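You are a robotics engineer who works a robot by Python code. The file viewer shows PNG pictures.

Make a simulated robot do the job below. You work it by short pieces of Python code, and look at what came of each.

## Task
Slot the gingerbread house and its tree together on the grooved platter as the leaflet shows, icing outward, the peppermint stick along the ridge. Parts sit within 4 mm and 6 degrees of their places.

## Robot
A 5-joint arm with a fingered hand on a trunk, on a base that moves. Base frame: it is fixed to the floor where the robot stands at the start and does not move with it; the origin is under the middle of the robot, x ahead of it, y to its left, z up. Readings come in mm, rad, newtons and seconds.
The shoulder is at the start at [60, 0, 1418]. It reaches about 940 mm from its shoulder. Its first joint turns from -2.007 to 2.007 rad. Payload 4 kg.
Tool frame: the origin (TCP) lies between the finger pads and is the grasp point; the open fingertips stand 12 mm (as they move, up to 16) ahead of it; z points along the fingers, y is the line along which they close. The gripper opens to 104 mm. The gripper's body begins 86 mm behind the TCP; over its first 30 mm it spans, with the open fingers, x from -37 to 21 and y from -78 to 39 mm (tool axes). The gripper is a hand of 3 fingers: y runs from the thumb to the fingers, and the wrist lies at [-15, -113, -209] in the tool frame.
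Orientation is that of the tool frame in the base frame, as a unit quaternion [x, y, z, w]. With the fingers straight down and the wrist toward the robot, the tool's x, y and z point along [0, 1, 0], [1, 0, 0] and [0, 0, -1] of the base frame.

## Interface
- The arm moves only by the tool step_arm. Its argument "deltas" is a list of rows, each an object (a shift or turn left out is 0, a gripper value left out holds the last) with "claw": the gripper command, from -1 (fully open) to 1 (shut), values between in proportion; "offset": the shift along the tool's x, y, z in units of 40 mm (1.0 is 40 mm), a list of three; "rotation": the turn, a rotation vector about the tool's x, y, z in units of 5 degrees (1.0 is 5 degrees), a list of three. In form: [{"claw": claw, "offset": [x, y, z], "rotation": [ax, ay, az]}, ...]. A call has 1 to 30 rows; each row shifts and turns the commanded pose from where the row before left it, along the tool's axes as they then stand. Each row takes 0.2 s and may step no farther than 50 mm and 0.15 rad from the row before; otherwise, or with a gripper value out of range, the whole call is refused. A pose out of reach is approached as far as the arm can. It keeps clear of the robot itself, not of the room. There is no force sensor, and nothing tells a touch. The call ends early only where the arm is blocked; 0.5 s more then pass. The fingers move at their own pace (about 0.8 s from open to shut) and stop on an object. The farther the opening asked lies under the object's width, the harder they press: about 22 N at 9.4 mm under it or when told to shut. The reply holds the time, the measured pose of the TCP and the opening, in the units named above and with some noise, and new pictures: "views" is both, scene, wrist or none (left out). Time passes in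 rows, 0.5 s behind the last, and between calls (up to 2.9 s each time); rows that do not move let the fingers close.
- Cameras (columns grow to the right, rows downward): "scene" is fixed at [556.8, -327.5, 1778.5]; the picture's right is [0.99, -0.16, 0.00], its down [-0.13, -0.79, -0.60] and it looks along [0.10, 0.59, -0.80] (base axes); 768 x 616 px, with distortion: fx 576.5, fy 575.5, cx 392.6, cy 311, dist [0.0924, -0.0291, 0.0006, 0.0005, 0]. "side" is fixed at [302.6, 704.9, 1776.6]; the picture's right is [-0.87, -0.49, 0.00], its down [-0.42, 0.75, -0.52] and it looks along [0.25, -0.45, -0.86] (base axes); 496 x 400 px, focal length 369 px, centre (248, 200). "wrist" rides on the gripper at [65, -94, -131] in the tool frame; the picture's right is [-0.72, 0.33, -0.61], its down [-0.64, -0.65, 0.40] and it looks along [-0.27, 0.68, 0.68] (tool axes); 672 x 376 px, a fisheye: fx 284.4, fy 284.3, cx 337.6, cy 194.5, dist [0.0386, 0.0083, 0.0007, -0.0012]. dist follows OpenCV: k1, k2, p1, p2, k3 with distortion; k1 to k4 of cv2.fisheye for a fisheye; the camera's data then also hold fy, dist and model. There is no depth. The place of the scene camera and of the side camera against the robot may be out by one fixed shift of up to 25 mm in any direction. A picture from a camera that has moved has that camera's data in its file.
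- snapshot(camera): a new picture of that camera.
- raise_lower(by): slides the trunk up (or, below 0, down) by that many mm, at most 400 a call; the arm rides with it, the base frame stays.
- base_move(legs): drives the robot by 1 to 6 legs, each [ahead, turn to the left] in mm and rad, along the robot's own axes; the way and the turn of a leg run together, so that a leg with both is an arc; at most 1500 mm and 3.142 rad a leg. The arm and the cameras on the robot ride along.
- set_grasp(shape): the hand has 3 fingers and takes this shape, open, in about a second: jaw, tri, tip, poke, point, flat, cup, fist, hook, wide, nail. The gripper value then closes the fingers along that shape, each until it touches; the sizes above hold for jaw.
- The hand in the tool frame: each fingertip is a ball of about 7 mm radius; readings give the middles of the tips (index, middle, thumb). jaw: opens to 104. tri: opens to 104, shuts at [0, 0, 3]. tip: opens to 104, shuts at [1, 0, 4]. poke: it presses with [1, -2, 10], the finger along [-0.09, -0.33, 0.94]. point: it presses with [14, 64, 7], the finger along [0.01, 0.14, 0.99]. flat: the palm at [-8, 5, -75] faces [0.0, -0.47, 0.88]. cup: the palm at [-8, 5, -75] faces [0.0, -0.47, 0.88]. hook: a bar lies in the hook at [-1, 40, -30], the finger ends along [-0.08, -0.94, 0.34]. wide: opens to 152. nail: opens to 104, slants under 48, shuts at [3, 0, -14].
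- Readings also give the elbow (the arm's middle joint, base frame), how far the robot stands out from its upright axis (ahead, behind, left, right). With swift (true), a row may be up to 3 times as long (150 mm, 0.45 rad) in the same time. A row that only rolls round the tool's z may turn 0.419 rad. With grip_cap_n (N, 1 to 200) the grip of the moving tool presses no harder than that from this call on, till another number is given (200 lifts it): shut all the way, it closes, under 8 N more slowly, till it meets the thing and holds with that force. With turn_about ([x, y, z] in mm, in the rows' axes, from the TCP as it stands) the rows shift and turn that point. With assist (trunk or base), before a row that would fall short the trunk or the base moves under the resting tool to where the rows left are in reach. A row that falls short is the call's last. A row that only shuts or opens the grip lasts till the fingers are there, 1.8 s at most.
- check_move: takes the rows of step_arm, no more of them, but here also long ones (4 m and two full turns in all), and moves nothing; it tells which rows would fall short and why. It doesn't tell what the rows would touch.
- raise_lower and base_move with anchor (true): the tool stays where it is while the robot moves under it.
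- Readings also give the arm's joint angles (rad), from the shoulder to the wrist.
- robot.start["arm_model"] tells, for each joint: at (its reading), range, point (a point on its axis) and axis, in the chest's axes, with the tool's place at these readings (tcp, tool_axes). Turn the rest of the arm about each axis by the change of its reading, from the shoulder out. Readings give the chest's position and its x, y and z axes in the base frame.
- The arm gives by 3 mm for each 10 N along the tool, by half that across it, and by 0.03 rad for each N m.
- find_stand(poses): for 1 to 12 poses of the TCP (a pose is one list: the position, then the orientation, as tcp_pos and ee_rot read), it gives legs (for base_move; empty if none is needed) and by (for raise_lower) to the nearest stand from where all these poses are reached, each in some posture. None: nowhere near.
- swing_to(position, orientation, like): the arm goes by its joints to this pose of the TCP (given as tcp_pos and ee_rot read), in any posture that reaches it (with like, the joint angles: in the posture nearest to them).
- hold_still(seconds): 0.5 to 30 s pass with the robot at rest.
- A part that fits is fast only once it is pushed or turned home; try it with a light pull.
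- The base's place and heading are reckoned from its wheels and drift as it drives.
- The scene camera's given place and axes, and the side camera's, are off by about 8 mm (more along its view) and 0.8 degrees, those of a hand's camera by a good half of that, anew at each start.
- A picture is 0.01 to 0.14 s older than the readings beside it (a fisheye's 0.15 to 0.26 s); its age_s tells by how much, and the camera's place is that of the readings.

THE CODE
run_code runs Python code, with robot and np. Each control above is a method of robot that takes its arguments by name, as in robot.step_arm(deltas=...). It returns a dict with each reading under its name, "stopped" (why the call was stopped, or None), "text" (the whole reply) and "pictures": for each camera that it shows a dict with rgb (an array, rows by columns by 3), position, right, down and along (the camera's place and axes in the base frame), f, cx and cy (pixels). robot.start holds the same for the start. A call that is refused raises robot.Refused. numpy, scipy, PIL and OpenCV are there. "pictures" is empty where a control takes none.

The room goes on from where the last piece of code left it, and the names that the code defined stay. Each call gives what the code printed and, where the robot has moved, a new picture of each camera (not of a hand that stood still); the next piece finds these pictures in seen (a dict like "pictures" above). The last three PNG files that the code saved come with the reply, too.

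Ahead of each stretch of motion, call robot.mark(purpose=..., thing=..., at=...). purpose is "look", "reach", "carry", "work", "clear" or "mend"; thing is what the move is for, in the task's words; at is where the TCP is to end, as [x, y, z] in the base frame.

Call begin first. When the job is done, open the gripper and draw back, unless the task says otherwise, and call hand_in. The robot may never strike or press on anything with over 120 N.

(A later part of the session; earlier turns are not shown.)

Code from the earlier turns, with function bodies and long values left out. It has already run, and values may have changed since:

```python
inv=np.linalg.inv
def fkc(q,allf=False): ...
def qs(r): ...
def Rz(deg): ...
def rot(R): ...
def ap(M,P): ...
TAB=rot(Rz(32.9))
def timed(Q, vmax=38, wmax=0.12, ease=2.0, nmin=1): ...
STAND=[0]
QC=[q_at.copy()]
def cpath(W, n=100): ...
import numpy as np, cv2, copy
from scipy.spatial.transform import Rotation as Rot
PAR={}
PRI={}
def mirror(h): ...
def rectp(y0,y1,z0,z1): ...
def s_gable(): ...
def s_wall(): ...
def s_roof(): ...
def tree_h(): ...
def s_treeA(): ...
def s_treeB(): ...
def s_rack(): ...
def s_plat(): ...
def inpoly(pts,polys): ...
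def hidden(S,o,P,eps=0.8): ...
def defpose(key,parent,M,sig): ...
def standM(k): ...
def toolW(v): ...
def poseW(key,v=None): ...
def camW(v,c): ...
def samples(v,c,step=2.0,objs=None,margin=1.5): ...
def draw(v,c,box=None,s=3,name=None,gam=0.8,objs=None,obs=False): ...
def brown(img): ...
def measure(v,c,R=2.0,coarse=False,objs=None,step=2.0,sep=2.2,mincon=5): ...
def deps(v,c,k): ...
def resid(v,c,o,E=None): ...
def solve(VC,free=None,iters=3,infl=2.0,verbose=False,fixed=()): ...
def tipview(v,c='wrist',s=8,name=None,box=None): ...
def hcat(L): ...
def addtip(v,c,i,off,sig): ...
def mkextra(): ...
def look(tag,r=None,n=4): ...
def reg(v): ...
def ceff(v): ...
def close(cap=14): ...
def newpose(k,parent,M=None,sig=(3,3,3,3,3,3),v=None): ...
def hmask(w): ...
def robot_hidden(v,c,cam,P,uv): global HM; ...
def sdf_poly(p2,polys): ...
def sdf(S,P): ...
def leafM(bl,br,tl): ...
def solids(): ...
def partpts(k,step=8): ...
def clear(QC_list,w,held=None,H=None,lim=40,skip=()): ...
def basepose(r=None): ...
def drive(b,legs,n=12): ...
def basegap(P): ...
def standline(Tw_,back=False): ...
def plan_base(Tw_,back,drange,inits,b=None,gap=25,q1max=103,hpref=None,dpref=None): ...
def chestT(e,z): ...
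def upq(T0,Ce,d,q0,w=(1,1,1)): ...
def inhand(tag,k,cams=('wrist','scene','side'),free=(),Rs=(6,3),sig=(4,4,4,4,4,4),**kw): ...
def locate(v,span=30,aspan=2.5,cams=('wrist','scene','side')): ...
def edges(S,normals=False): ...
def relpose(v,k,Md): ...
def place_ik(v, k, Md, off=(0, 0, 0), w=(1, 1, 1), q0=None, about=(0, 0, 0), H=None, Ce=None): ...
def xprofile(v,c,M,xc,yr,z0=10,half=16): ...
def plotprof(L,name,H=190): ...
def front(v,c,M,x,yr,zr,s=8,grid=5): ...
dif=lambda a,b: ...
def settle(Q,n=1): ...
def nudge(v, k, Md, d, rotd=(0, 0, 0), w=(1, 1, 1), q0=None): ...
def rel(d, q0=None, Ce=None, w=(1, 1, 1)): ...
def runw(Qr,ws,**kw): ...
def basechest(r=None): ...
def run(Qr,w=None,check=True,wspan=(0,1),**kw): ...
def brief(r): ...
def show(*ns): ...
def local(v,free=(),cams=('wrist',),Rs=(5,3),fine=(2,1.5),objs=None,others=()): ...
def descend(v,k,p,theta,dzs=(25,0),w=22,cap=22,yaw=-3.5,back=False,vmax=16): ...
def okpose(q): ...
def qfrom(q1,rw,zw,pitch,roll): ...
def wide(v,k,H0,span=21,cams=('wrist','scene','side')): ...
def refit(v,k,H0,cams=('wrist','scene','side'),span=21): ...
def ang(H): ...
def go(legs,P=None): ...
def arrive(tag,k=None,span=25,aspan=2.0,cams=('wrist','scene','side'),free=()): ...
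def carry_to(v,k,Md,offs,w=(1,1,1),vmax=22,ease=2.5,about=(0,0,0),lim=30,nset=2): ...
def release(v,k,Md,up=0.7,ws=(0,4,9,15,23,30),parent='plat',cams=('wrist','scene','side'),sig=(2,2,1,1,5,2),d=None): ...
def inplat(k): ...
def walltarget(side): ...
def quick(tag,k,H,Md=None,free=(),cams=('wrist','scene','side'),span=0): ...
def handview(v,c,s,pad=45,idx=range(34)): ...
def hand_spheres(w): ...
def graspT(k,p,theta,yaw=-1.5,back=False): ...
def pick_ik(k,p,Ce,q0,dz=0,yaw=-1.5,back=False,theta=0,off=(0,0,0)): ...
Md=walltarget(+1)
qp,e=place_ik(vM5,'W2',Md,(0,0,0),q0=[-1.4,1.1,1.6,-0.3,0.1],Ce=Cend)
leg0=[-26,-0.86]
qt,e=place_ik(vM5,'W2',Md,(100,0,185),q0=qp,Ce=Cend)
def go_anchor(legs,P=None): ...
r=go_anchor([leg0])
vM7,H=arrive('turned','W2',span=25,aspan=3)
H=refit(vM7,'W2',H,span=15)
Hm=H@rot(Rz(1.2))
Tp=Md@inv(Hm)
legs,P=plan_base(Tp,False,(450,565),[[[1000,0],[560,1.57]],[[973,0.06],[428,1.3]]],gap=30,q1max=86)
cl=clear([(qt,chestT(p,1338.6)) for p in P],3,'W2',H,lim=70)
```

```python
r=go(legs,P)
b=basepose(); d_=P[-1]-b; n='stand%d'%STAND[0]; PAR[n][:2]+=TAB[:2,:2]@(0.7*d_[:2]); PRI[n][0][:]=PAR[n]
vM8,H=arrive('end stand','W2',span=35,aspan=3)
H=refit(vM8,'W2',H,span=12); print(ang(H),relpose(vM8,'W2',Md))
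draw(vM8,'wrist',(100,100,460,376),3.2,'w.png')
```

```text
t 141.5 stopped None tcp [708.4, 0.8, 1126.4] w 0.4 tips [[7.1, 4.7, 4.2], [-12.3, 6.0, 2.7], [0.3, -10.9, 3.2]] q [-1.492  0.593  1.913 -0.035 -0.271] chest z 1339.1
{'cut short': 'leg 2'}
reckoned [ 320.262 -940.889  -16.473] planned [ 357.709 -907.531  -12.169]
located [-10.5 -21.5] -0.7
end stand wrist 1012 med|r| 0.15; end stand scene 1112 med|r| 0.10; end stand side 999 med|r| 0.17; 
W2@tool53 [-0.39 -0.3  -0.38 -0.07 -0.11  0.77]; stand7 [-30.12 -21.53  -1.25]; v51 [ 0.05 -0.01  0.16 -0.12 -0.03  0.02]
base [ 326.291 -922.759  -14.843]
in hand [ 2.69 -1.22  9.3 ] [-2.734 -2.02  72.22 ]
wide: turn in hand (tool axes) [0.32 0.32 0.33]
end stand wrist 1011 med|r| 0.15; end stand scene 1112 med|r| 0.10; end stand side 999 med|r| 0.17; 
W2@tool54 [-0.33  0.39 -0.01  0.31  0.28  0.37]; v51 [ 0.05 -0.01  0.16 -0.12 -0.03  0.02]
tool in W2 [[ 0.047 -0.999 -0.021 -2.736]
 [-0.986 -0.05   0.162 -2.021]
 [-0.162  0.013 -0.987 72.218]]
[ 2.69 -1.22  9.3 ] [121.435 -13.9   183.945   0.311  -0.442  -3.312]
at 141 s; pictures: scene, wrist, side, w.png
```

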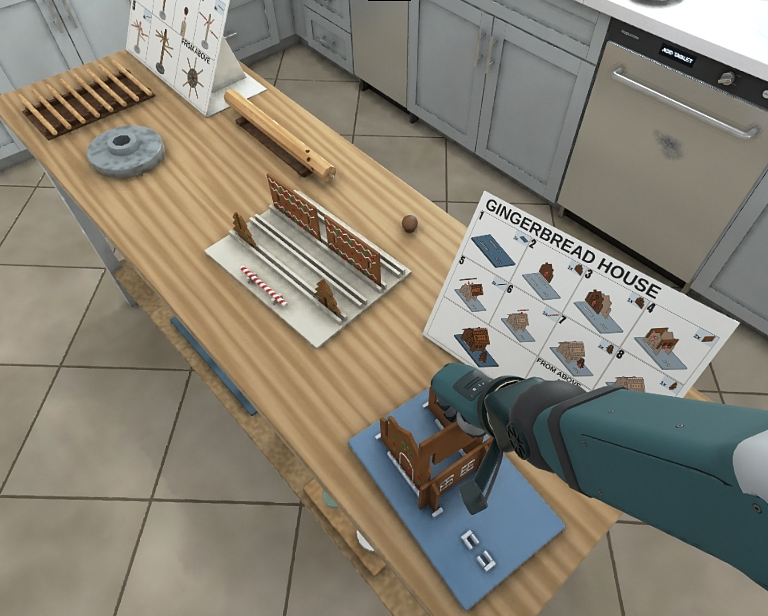

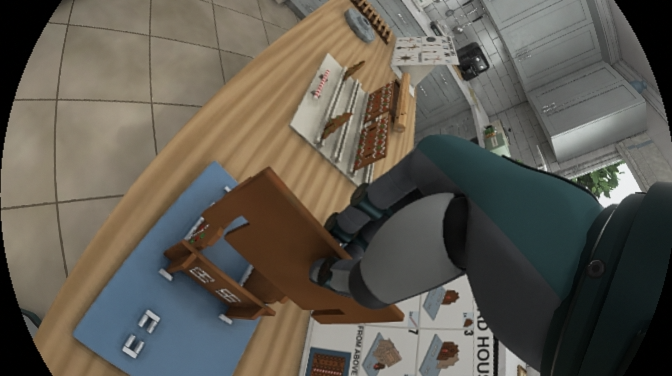

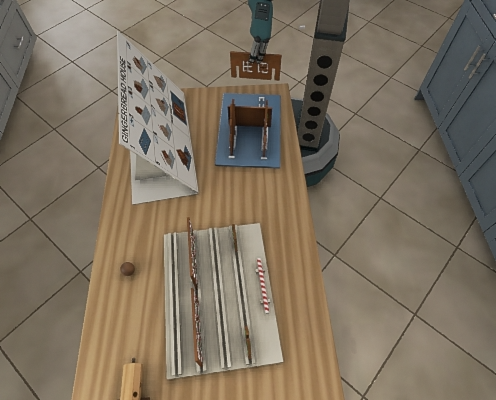

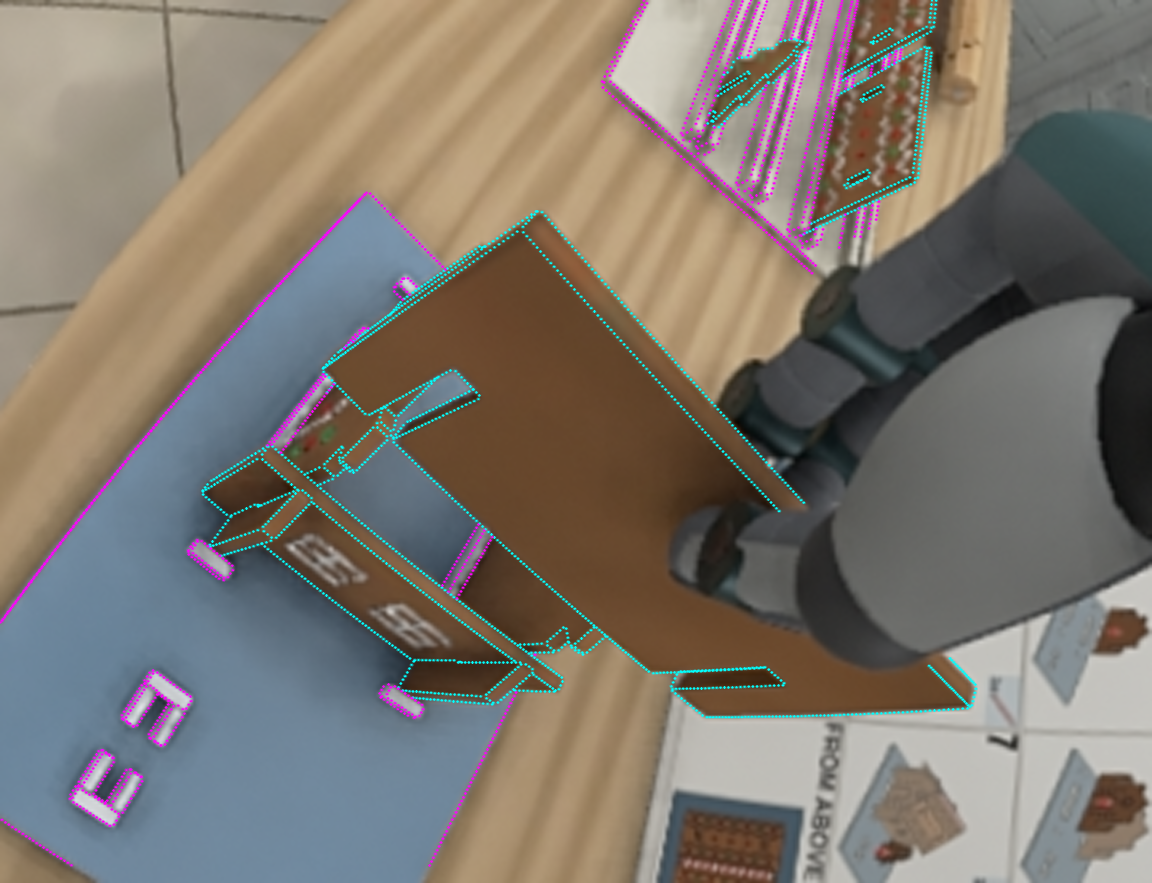

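```python
print(r['text'])
for off in [(0,0,0),(-4.5,0,98)]:
    for w in [(1,1,1),(0.3,1,1),(1,1,0.3)]:
        print(off,w,*place_ik(vM8,'W2',Md,off,w,q0=qp))
Qr=carry_to(vM8,'W2',Md,[(45,0,180),(-8,0,135),(-4.5,0,98)],vmax=22); print(len(Qr))
```

```text
time: 141.5
tcp_pos: [708.4, 0.8, 1126.4]
ee_rot: [-0.233, 0.969, 0.021, 0.08]
grip_width: 0.4
shape: jaw
fingertips: [[7.1, 4.7, 4.2], [-12.3, 6.0, 2.7], [0.3, -10.9, 3.2]]
joint angles: [-1.492, 0.593, 0.0, 1.913, 0.0, -0.035, -0.271]
elbow: [804.4, -345.0, 1600.5]
trunk travel left (down, up): [-852.0, 138.0]
robot x, y, heading: [805.3, -576.0, 0.337]
stands out: [286.0, 286.0, 623.0, 326.0]
chest position: [804.6, -575.2, 1339.1]
chest axes: [[0.9443, 0.329, 0.0001], [-0.329, 0.9443, -0.0003], [-0.0002, 0.0002, 1.0]]
cut short: leg 2
(0, 0, 0) (1, 1, 1) [-1.512  1.255  1.226 -0.013 -0.3  ] [-0.    -0.001  0.     1.268 -0.262 -0.898]
(0, 0, 0) (0.3, 1, 1) [-1.514  1.253  1.234 -0.025 -0.315] [-0.    -0.     0.     1.868 -0.036 -0.12 ]
(0, 0, 0) (1, 1, 0.3) [-1.509  1.255  1.227 -0.014 -0.272] [-0.    -0.     0.     0.297 -0.057 -2.328]
(-4.5, 0, 98) (1, 1, 1) [-1.514  1.042  1.328  0.098 -0.299] [-0.    -0.001  0.     1.232 -0.253 -0.873]
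(-4.5, 0, 98) (0.3, 1, 1) [-1.515  1.04   1.336  0.087 -0.313] [-0.    -0.     0.     1.815 -0.035 -0.116]
(-4.5, 0, 98) (1, 1, 0.3) [-1.51   1.042  1.329  0.097 -0.272] [-0.    -0.     0.     0.288 -0.055 -2.262]
resid [ 1.232 -0.253 -0.873] {'part-G1': (3.7, 12), 'part-G2': (5.3, 12)}
15
at 141 s; pictures: none, as the robot has not moved
```

```python
Qr=carry_to(vM8,'W2',Md,[(45,0,180),(-7,0,140),(-9,0,106)],vmax=22); print(len(Qr))
r=run(Qr)
vM9,H=quick('W2 above slots','W2',H,Md,free=('G1','G2','W1'),span=9)
for k in('G1','G2','W1'): M=inplat(k); print(k,M[:3,3],np.degrees(Rot.from_matrix(M[:3,:3]).as_rotvec()))
draw(vM9,'wrist',(100,100,460,376),3.6,'w.png')
```

```text
resid [ 1.198 -0.245 -0.849] {'part-G1': (8.1, 11), 'part-G2': (9.7, 10)}
14
t 144.1 stopped None tcp [659.0, 122.3, 1049.0] w 0.2 tips [[5.3, 4.8, 5.4], [-11.7, 4.5, 3.1], [0.3, -10.9, 3.2]] q [-1.518  1.038  1.311  0.119 -0.291] chest z 1339.1
 q err (deg) [-0.188  0.049  0.01  -0.088  0.375]
wide: turn in hand (tool axes) [ 1.65 -2.68  2.99]
W2 above slots wrist 1377 med|r| 0.14; W2 above slots scene 1052 med|r| 0.09; W2 above slots side 930 med|r| 0.17; 
G1@plat56 [-0.02  0.13  0.04  0.    0.04 -0.02]; G2@plat57 [ 0.03  0.02 -0.01 -0.09 -0.06 -0.12]; W1@plat58 [-0.14  0.09 -0.01  0.06  0.15  0.17]; W2@tool55 [-0.28 -0.32 -0.16 -0.91  0.16  1.37]; v52 [ 1.42  0.73 -0.92 -0.14 -0.07 -0.06]
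w 0.2 in hand [ 4.43 -2.34  7.48] [-2.562 -2.616 72.409] [ -8.211   1.306 105.109   2.997  -1.023  -2.698]
G1 [50.041 -0.829  1.728] [ -0.152  -0.029 179.36 ]
G2 [-49.645  -0.281   1.519] [ 0.    -0.029 -0.632]
W1 [  0.022 -55.909   0.855] [-0.253  0.238 89.691]
at 144 s; pictures: scene, wrist, side, w.png
```

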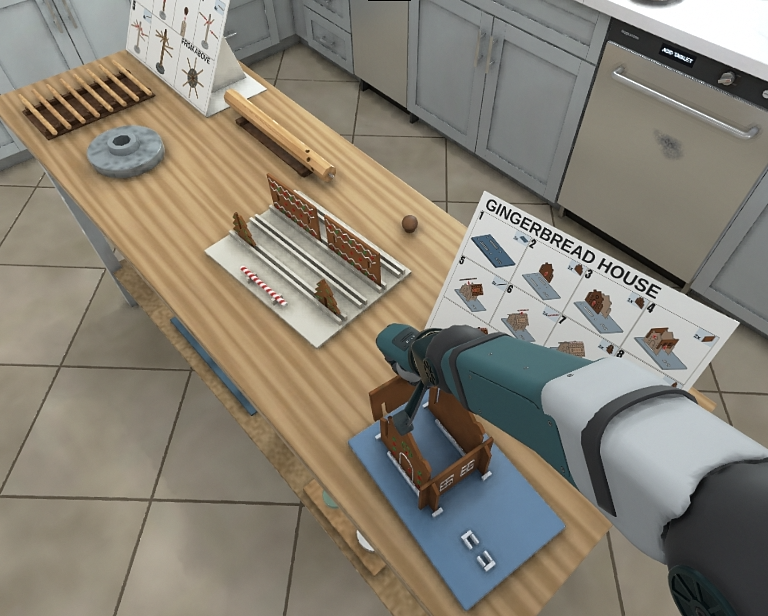

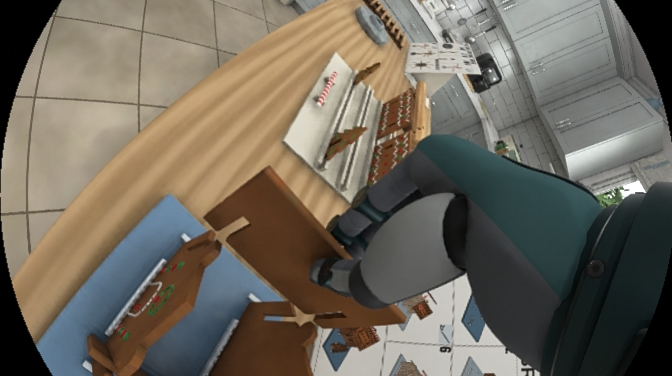

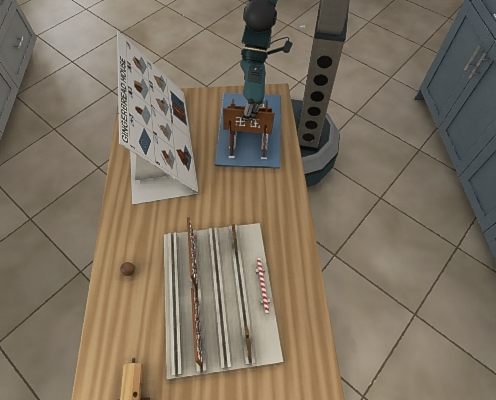

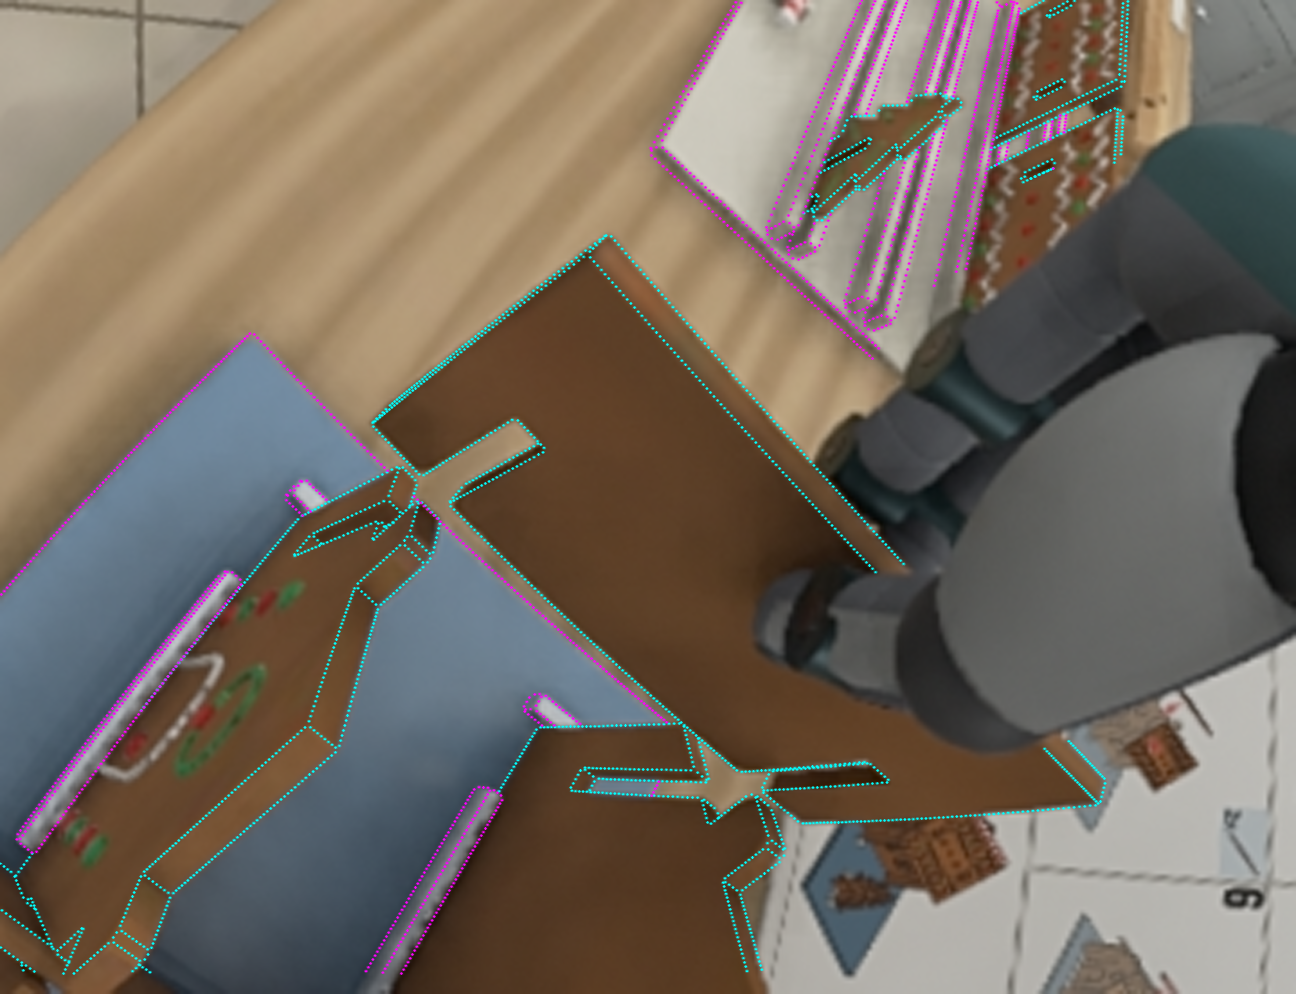

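```python
S=solids()['G1'][1]; print(np.round(S[0] if isinstance(S,(list,tuple)) else S,1) if not isinstance(S[0],tuple) else S)
Md=walltarget(+1)
for w in [(1,1,1),(0.6,1,1),(0.4,1,1)]: print(w,*place_ik(vM9,'W2',Md,(0,0,58),w))
```

```text
[(np.float64(-2.816515244543456), np.float64(2.816515244543456), [array([[ 73.449,   0.   ],
       [ 73.449,  75.844],
       [ 58.77 ,  90.56 ],
       [ 58.77 ,  39.327],
       [ 50.921,  39.327],
       [ 50.921,  98.428],
       [ 43.542, 105.825],
       [ 52.235, 114.496],
       [ 52.238, 116.618],
       [ 41.209, 127.674],
       [ 39.088, 127.677],
       [ 30.395, 119.006],
       [  0.   , 149.478],
       [-30.395, 119.006],
       [-39.088, 127.677],
       [-41.209, 127.674],
       [-52.238, 116.618],
       [-52.235, 114.496],
       [-43.542, 105.825],
       [-50.921,  98.428],
       [-50.921,  39.327],
       [-58.77 ,  39.327],
       [-58.77 ,  90.56 ],
       [-73.449,  75.844],
       [-73.449,   0.   ]])], 1)]
slots [[-49.07  54.56  61.52]
 [ 50.55  53.99  61.75]] span 99.63
(1, 1, 1) [-1.515  1.114  1.321  0.027 -0.303] [-0.    -0.002  0.     3.254 -0.653 -2.337]
(0.6, 1, 1) [-1.518  1.111  1.332  0.011 -0.327] [-0.    -0.001  0.     4.215 -0.326 -1.099]
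(0.4, 1, 1) [-1.519  1.11   1.337  0.003 -0.338] [-0.    -0.     0.     4.655 -0.165 -0.542]
at 144 s; pictures: none, as the robot has not moved
```

```python
q1_,e1=place_ik(vM9,'W2',Md,(-3.5,0,94),(1,1,1)); q2_,e2=place_ik(vM9,'W2',Md,(-1.0,0,58),(0.45,1,1),q1_,about=(0,0,12))
q15,_=place_ik(vM9,'W2',Md,(-2.2,0,77),(0.7,1,1),q1_,about=(0,0,6))
Q=cpath([QC[0],q1_,q15,q2_]); Qr=timed(Q,vmax=9,ease=1.5); print(len(Qr),e1,e2)
for q in Qr: print(clear([(q,ceff(vM9))],3,'W2',H,lim=15))
```

```text
8 [-0.    -0.002  0.     3.227 -0.644 -2.32 ] [-0.    -0.001  0.     4.588 -0.205 -0.684]
{'part-G1': (6.1, 0), 'part-G2': (10.9, 0)}
{'part-G1': (4.6, 0), 'part-G2': (9.0, 0)}
{'part-G1': (1.5, 0), 'part-G2': (2.2, 0)}
{'part-G1': (1.0, 0), 'part-G2': (0.8, 0)}
{'part-G1': (0.8, 0), 'part-G2': (0.5, 0)}
{'part-G1': (0.5, 0), 'part-G2': (0.2, 0)}
{'part-G1': (0.6, 0), 'part-G2': (-0.0, 0)}
{'part-G1': (0.7, 0), 'part-G2': (-0.4, 0)}
at 144 s; pictures: none, as the robot has not moved
```

```python
r=run(settle(Qr,2))
vN1,H=quick('W2 in slots','W2',H,Md,free=('G1','G2'),span=6)
for k in('G1','G2'): M=inplat(k); print(k,M[:3,3],np.degrees(Rot.from_matrix(M[:3,:3]).as_rotvec()))
def wallx(v,k,Md):
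    M=inv(Md)@poseW(v['where'][k],v)
    for y in(-49.8,49.8): print(' slot',y,'mouth',ap(M,[0,y,0]).round(2),'end',ap(M,[0,y,42]).round(2))
wallx(vN1,'W2',Md)
draw(vN1,'wrist',(100,100,460,376),3.6,'w.png')
```

```text
t 146.0 stopped None tcp [660.5, 113.1, 1002.8] w 0.2 tips [[5.3, 4.8, 5.4], [-11.7, 4.5, 3.1], [0.3, -10.9, 3.2]] q [-1.522  1.112  1.33   0.007 -0.33 ] chest z 1339.1
 q err (deg) [-0.238 -0.038  0.008 -0.063  0.378]
wide: turn in hand (tool axes) [ 0.66 -0.68  1.32]
W2 in slots wrist 1162 med|r| 0.16; W2 in slots scene 993 med|r| 0.09; W2 in slots side 930 med|r| 0.18; 
G1@plat60 [-0.05 -0.11  0.09  0.01  0.03 -0.04]; G2@plat61 [-0.03  0.03  0.08  0.01  0.15  0.06]; W2@tool59 [-0.28 -0.85 -0.05 -0.76  0.26  1.59]; v53 [ 1.04 -1.01  0.02 -0.06 -0.12  0.03]
w 0.2 in hand [ 4.24 -2.48  7.58] [-2.598 -2.616 72.44 ] [-0.476  0.498 59.626  4.502 -0.361 -0.529]
G1 [50.089 -0.718  1.822] [ -0.193  -0.009 179.315]
G2 [-49.675  -0.25    1.602] [ 0.012  0.125 -0.575]
 slot -49.8 mouth [ -0.92 -49.15  55.72] end [ -1.2  -52.44  97.58]
 slot 49.8 mouth [-0.03 50.14 63.54] end [ -0.31  46.85 105.41]
at 146 s; pictures: scene, wrist, side, w.png
```

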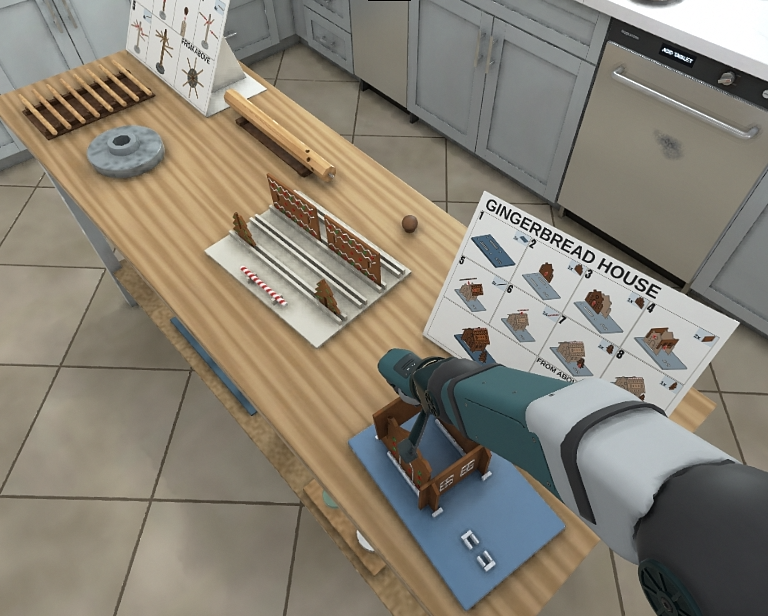

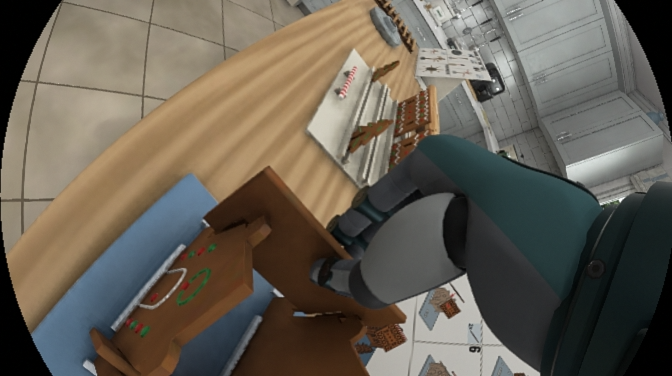

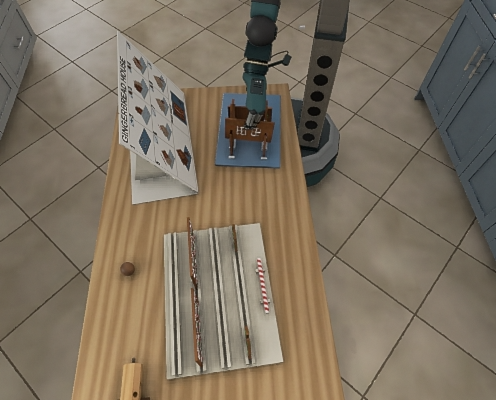

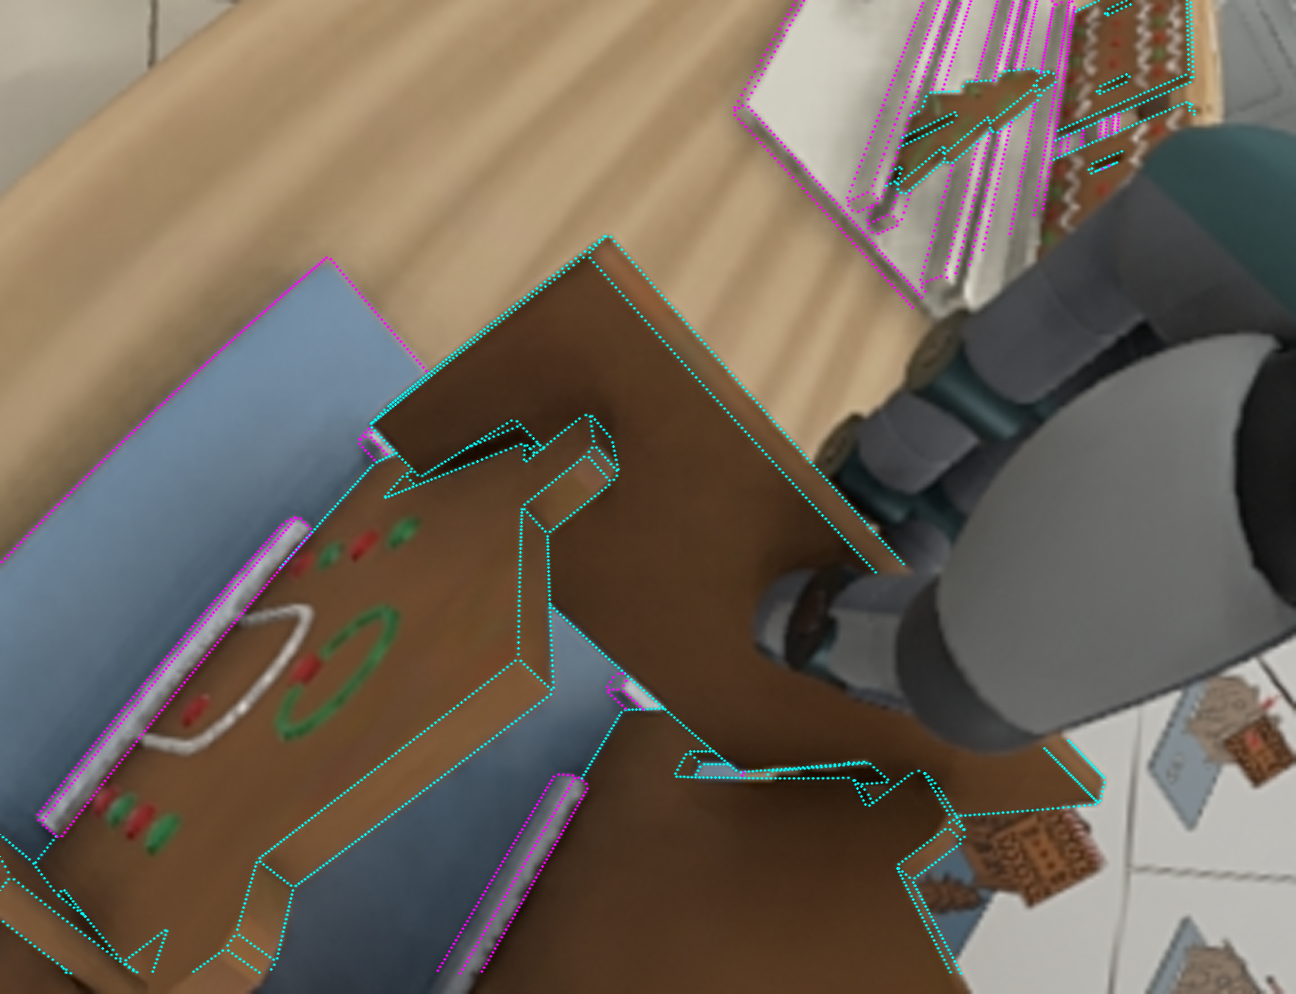

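```python
qa,e=nudge(vN1,'W2',Md,np.array([0.6,-0.45,-3]),w=(0.4,1,1)); qb,e=nudge(vN1,'W2',Md,np.array([0.6,-0.35,-31]),w=(0.4,1,1),q0=qa); print(e)
Qr=timed(cpath([QC[0],qa,qb]),vmax=6,ease=1.5); print(len(Qr))
r=run(settle(Qr,2))
vN2,H=quick('W2 engaged','W2',H,Md,free=('G1','G2'),span=6)
for k in('G1','G2'): M=inplat(k); print(k,M[:3,3],np.degrees(Rot.from_matrix(M[:3,:3]).as_rotvec()))
wallx(vN2,'W2',Md)
draw(vN2,'wrist',(100,100,460,376),3.6,'w.png')
```

```text
[ 0.     0.    -0.    -0.012  0.     0.001]
8
t 147.9 stopped None tcp [661.7, 114.3, 971.0] w 0.2 tips [[5.3, 4.8, 5.4], [-11.7, 4.5, 3.1], [0.3, -10.9, 3.2]] q [-1.522  1.185  1.288 -0.024 -0.332] chest z 1339.1
 q err (deg) [-0.222  0.124 -0.237  0.018  0.244]
wide: turn in hand (tool axes) [ 0.33 -0.34  0.65]
W2 engaged wrist 1051 med|r| 0.18; W2 engaged scene 996 med|r| 0.09; W2 engaged side 938 med|r| 0.17; 
G1@plat63 [ 0.06 -0.04  0.03 -0.05  0.05 -0.01]; G2@plat64 [ 0.19 -0.1   0.06  0.11 -0.23  0.1 ]; W2@tool62 [ 0.1  -0.4   0.11 -0.39 -0.03  0.95]; v54 [ 1.97 -0.79  0.14 -0.1  -0.15 -0.09]
w 0.2 in hand [ 3.96 -2.69  7.65] [-2.67  -2.642 72.323] [ 0.404  0.909 27.744  4.412 -0.656 -0.287]
G1 [50.031 -0.679  1.847] [ -0.277  -0.087 179.309]
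G2 [-49.485  -0.35    1.657] [ 0.124 -0.106 -0.48 ]
 slot -49.8 mouth [  0.18 -48.74  23.91] end [ -0.31 -51.97  65.78]
 slot 49.8 mouth [ 0.63 50.56 31.58] end [ 0.14 47.33 73.45]
at 148 s; pictures: scene, wrist, side, w.png
```

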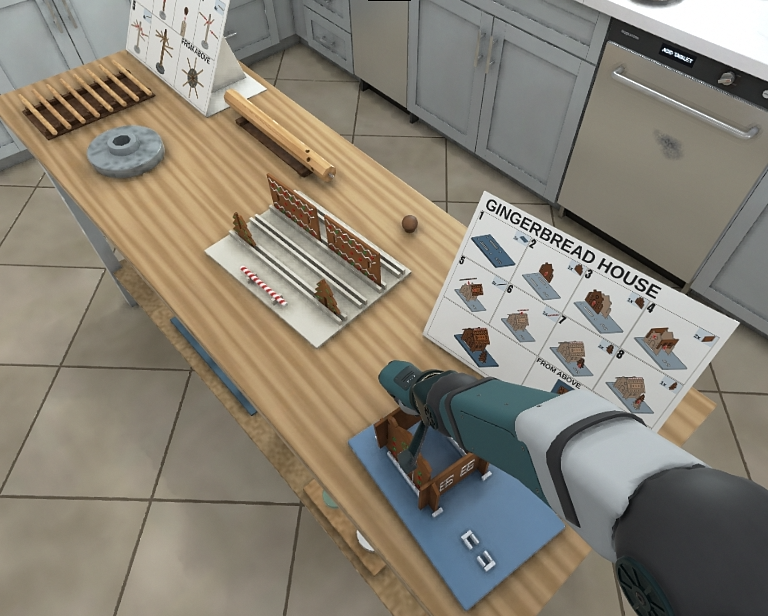

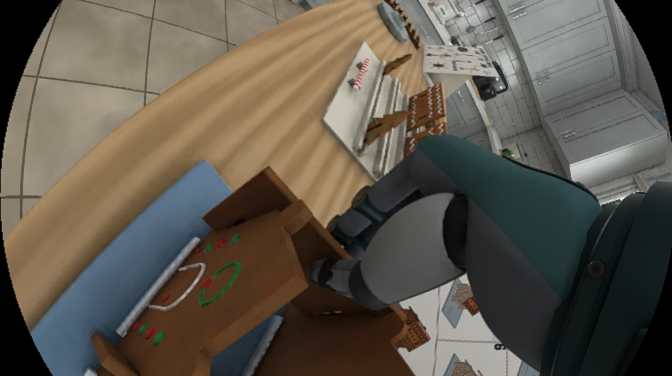

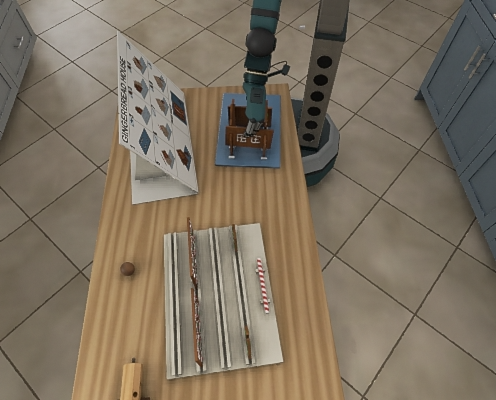

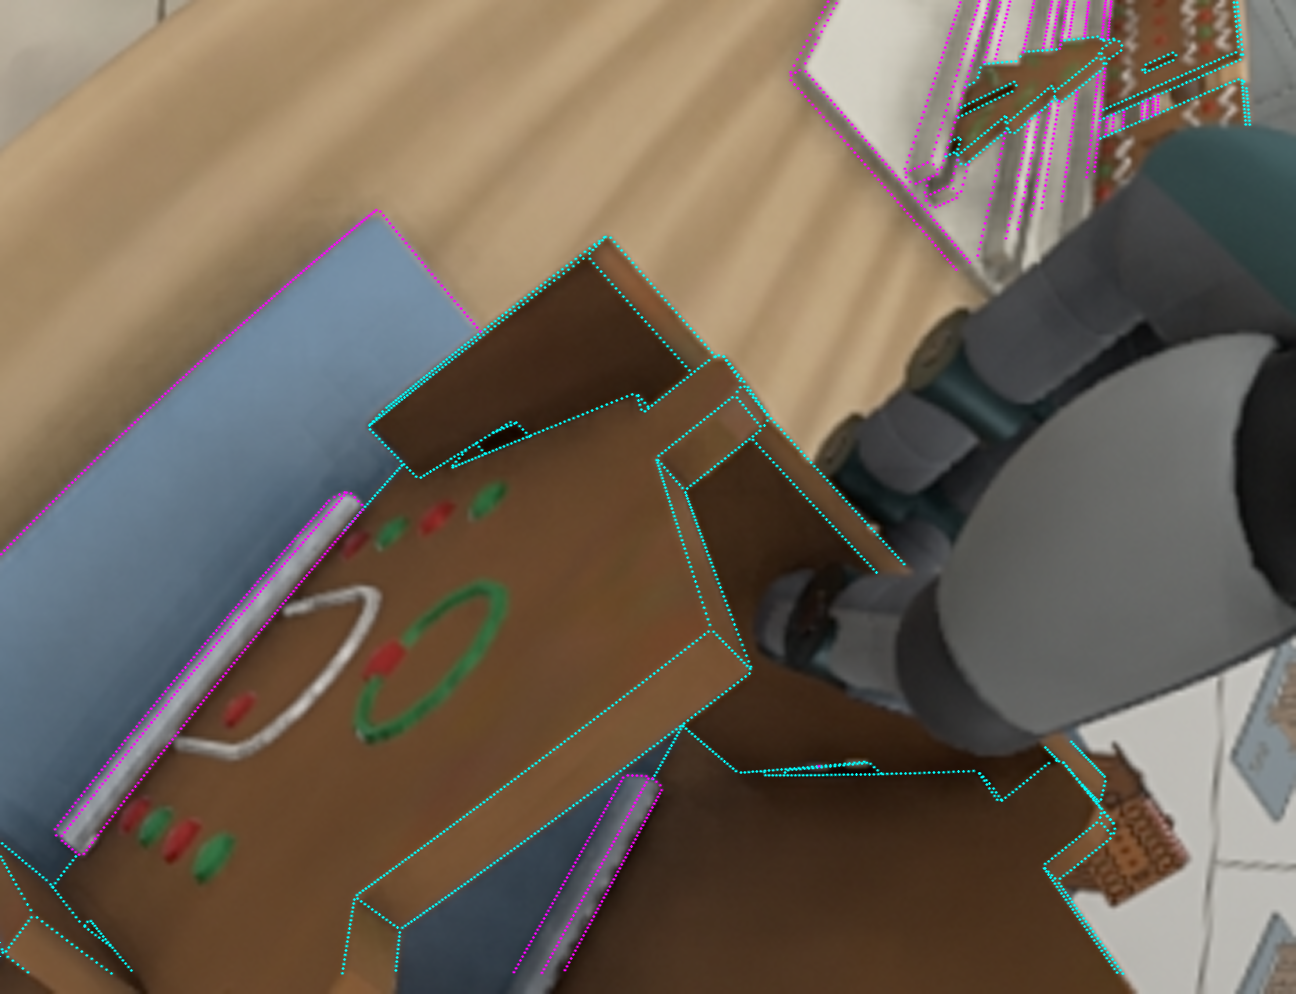

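```python
qb,e=place_ik(vN2,'W2',Md,(0,0,-1.5),(1,1,0.9),about=(0,0,25)); print(e)
Qr=timed(cpath([QC[0],qb]),vmax=6.5,ease=1.5); print(len(Qr),clear([(qb,ceff(vN2))],24,'W2',H,lim=25))
r=run(settle(Qr,2))
vN3,H=quick('W2 down','W2',H,Md,free=('G1','G2'),span=6)
for k in('G1','G2'): M=inplat(k); print(k,M[:3,3],np.degrees(Rot.from_matrix(M[:3,:3]).as_rotvec()))
wallx(vN3,'W2',Md)
draw(vN3,'wrist',(100,100,460,376),3.6,'w.png'); draw(vN3,'side',(205,80,295,175),9,'s.png')
```

```text
[-0.    -0.002  0.     2.783 -0.554 -2.57 ]
7 {'part-table': (4.3, 0), 'part-G1': (-0.7, 0), 'hand-G2': (8.2, 0, 41), 'part-G2': (0.1, 0), 'part-plat': (-3.0, 0)}
t 149.6 stopped None tcp [662.2, 114.2, 942.7] w 0.2 tips [[5.3, 4.8, 5.4], [-12.4, 4.6, 2.6], [-1.0, -11.5, 2.4]] q [-1.515  1.257  1.237 -0.042 -0.288] chest z 1339.1
 q err (deg) [-0.157  0.098 -0.132 -0.015  0.229]
wide: turn in hand (tool axes) [-4.    1.66  0.65]
W2 down wrist 969 med|r| 0.16; W2 down scene 981 med|r| 0.09; W2 down side 930 med|r| 0.17; 
G1@plat66 [ 0.14 -0.02  0.09 -0.04  0.37  0.17]; G2@plat67 [-0.6   0.37  0.18 -0.22 -0.05  0.51]; W2@tool65 [ 4.26 -0.47  0.67 -0.69 -3.33  1.27]; v55 [ 2.14 -0.52  0.06 -0.09 -0.15 -0.01]
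w 0.2 in hand [ 2.76 -1.88 10.3 ] [-3.05  -3.044 71.863] [-0.256 -1.643 -0.547  0.314  0.167 -1.149]
G1 [49.894 -0.656  1.94 ] [ -0.859  -0.151 179.478]
G2 [-50.082   0.025   1.842] [-0.099 -0.156  0.03 ]
 slot -49.8 mouth [ -1.25 -51.43  -0.82] end [ -1.13 -51.66  41.18]
 slot 49.8 mouth [ 0.74 48.15 -0.27] end [ 0.86 47.91 41.72]
at 150 s; pictures: scene, wrist, side, w.png, s.png
```

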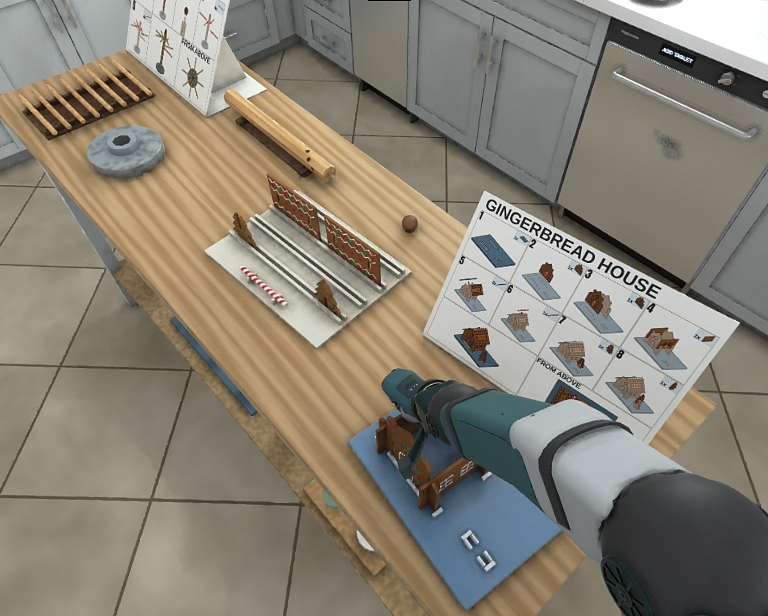

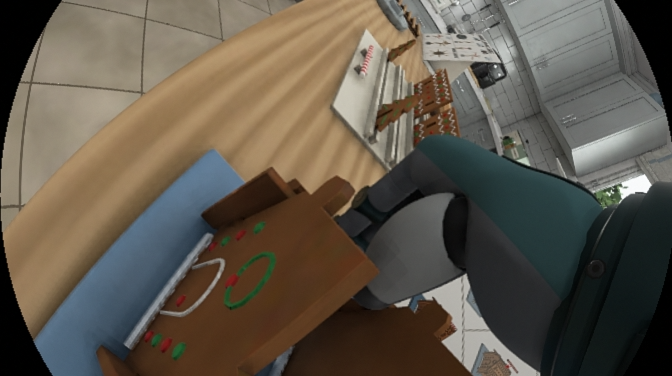

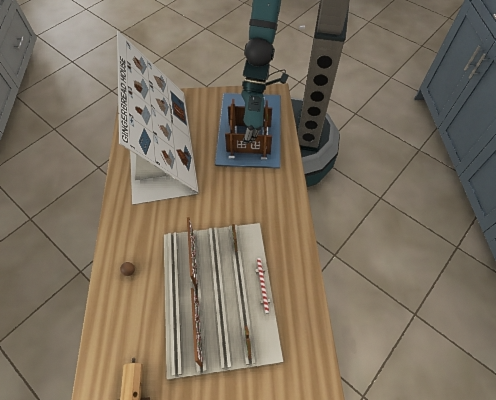

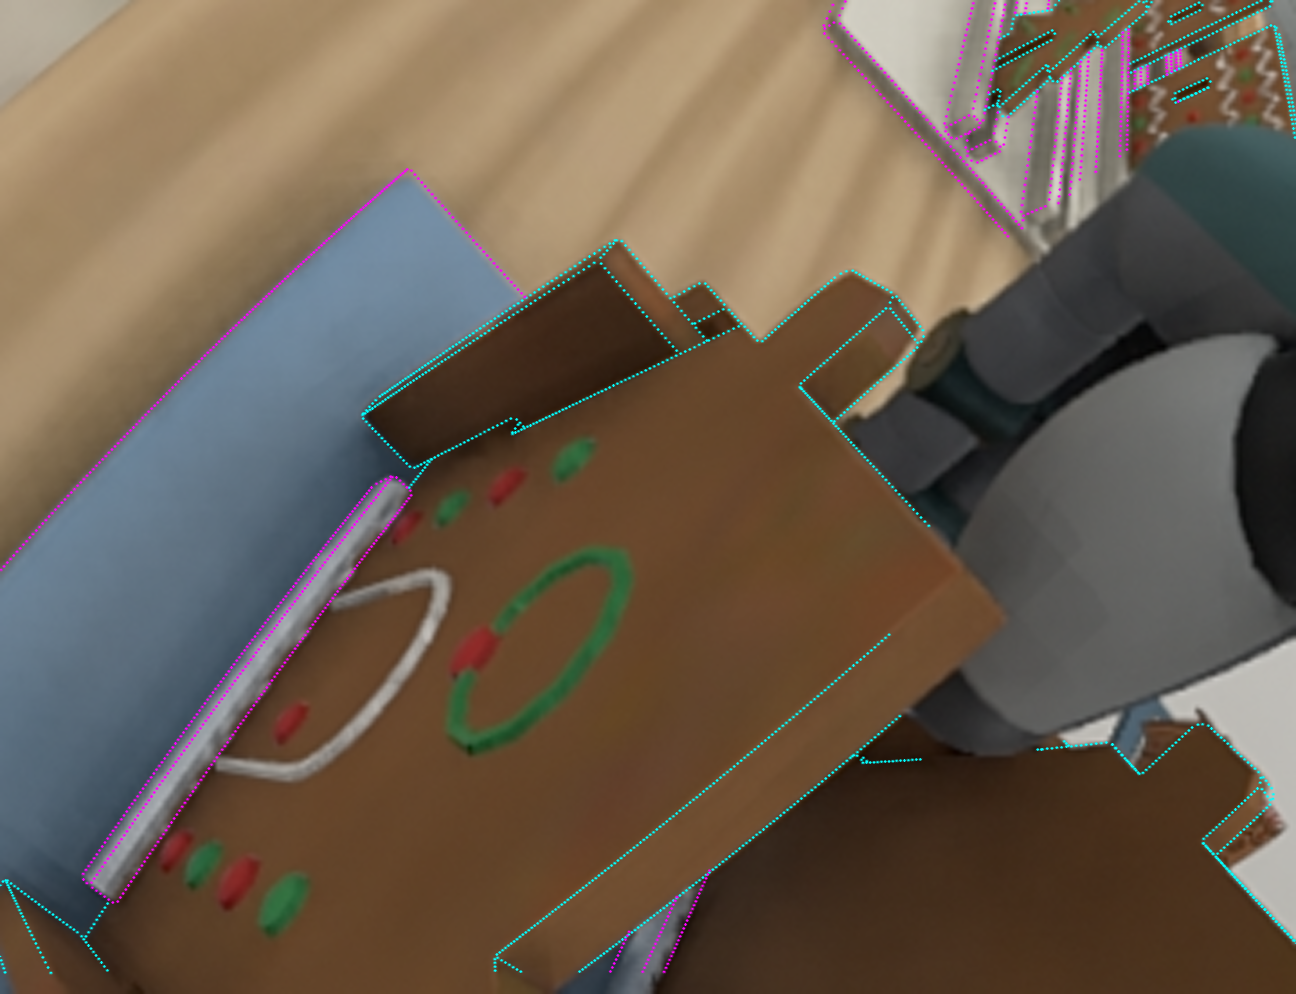

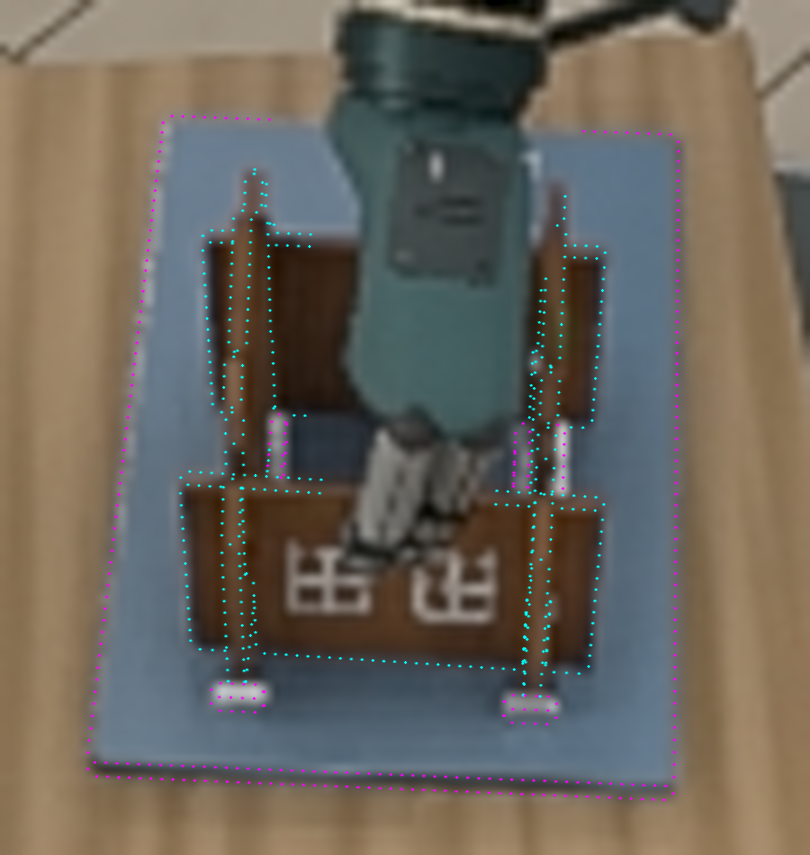

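```python
robot.mark(purpose='clear',thing='second side wall',at=(toolW(vN3)[:3,3]+[0,0,120]).tolist())
d=Md[:3,:3]@np.array([0,1.0,0.7])
vN4=release(vN3,'W2',Md,ws=(0,4,9,15,23),d=d)
F=[newpose(j,'plat',v=vN4,sig=(.7,.7,.3,.3,.7,.5)) for j in('G1','G2','W1','W2')]; local(vN4,free=F,cams=('wrist','scene','side'),Rs=(4,3))
for k in('G1','G2','W1','W2'): M=inplat(k); print(k,M[:3,3],np.degrees(Rot.from_matrix(M[:3,:3]).as_euler('ZYX')))
draw(vN4,'wrist',(0,100,460,376),3.2,'w.png')
```

```text
t 151.8 stopped None tcp [663.8, 114.0, 943.1] w 24.8 tips [[6.2, 18.5, 3.8], [-11.0, 17.7, 3.2], [0.1, -19.1, 2.1]] q [-1.515  1.255  1.237 -0.044 -0.29 ] chest z 1339.1
W2 released wrist 961 med|r| 0.23; W2 released scene 985 med|r| 0.09; W2 released side 931 med|r| 0.17; 
W2@plat68 [ 0.33  0.05  0.6  -0.04  0.38  1.18]; v56 [ 1.34 -0.08 -0.23 -0.04 -0.22  0.03]
now [ 0.078 -1.606  0.05   0.282  0.541  0.035]
W2 released wrist 958 med|r| 0.16; W2 released scene 987 med|r| 0.09; W2 released side 935 med|r| 0.17; 
G1@plat69 [-0.01 -0.26  0.1  -0.04 -0.08  0.06]; G2@plat70 [ 0.17 -0.57  0.07  0.    0.06 -0.1 ]; W1@plat71 [ 0.09 -0.04 -0.06 -0.05 -0.18 -0.13]; W2@plat72 [ 0.05  0.27 -0.08 -0.05  0.05  0.13]; v56 [ 1.04 -0.29 -0.02 -0.09 -0.12 -0.01]
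G1 [49.91  -0.401  2.038] [179.544   0.465  -0.134]
G2 [-49.907  -0.542   1.914] [-0.073 -0.1   -0.096]
W1 [  0.06  -55.817   0.798] [89.565  0.128 -0.062]
W2 [-0.596 54.158  1.774] [-90.161   0.59    0.236]
at 152 s; pictures: scene, wrist, side, w.png
```

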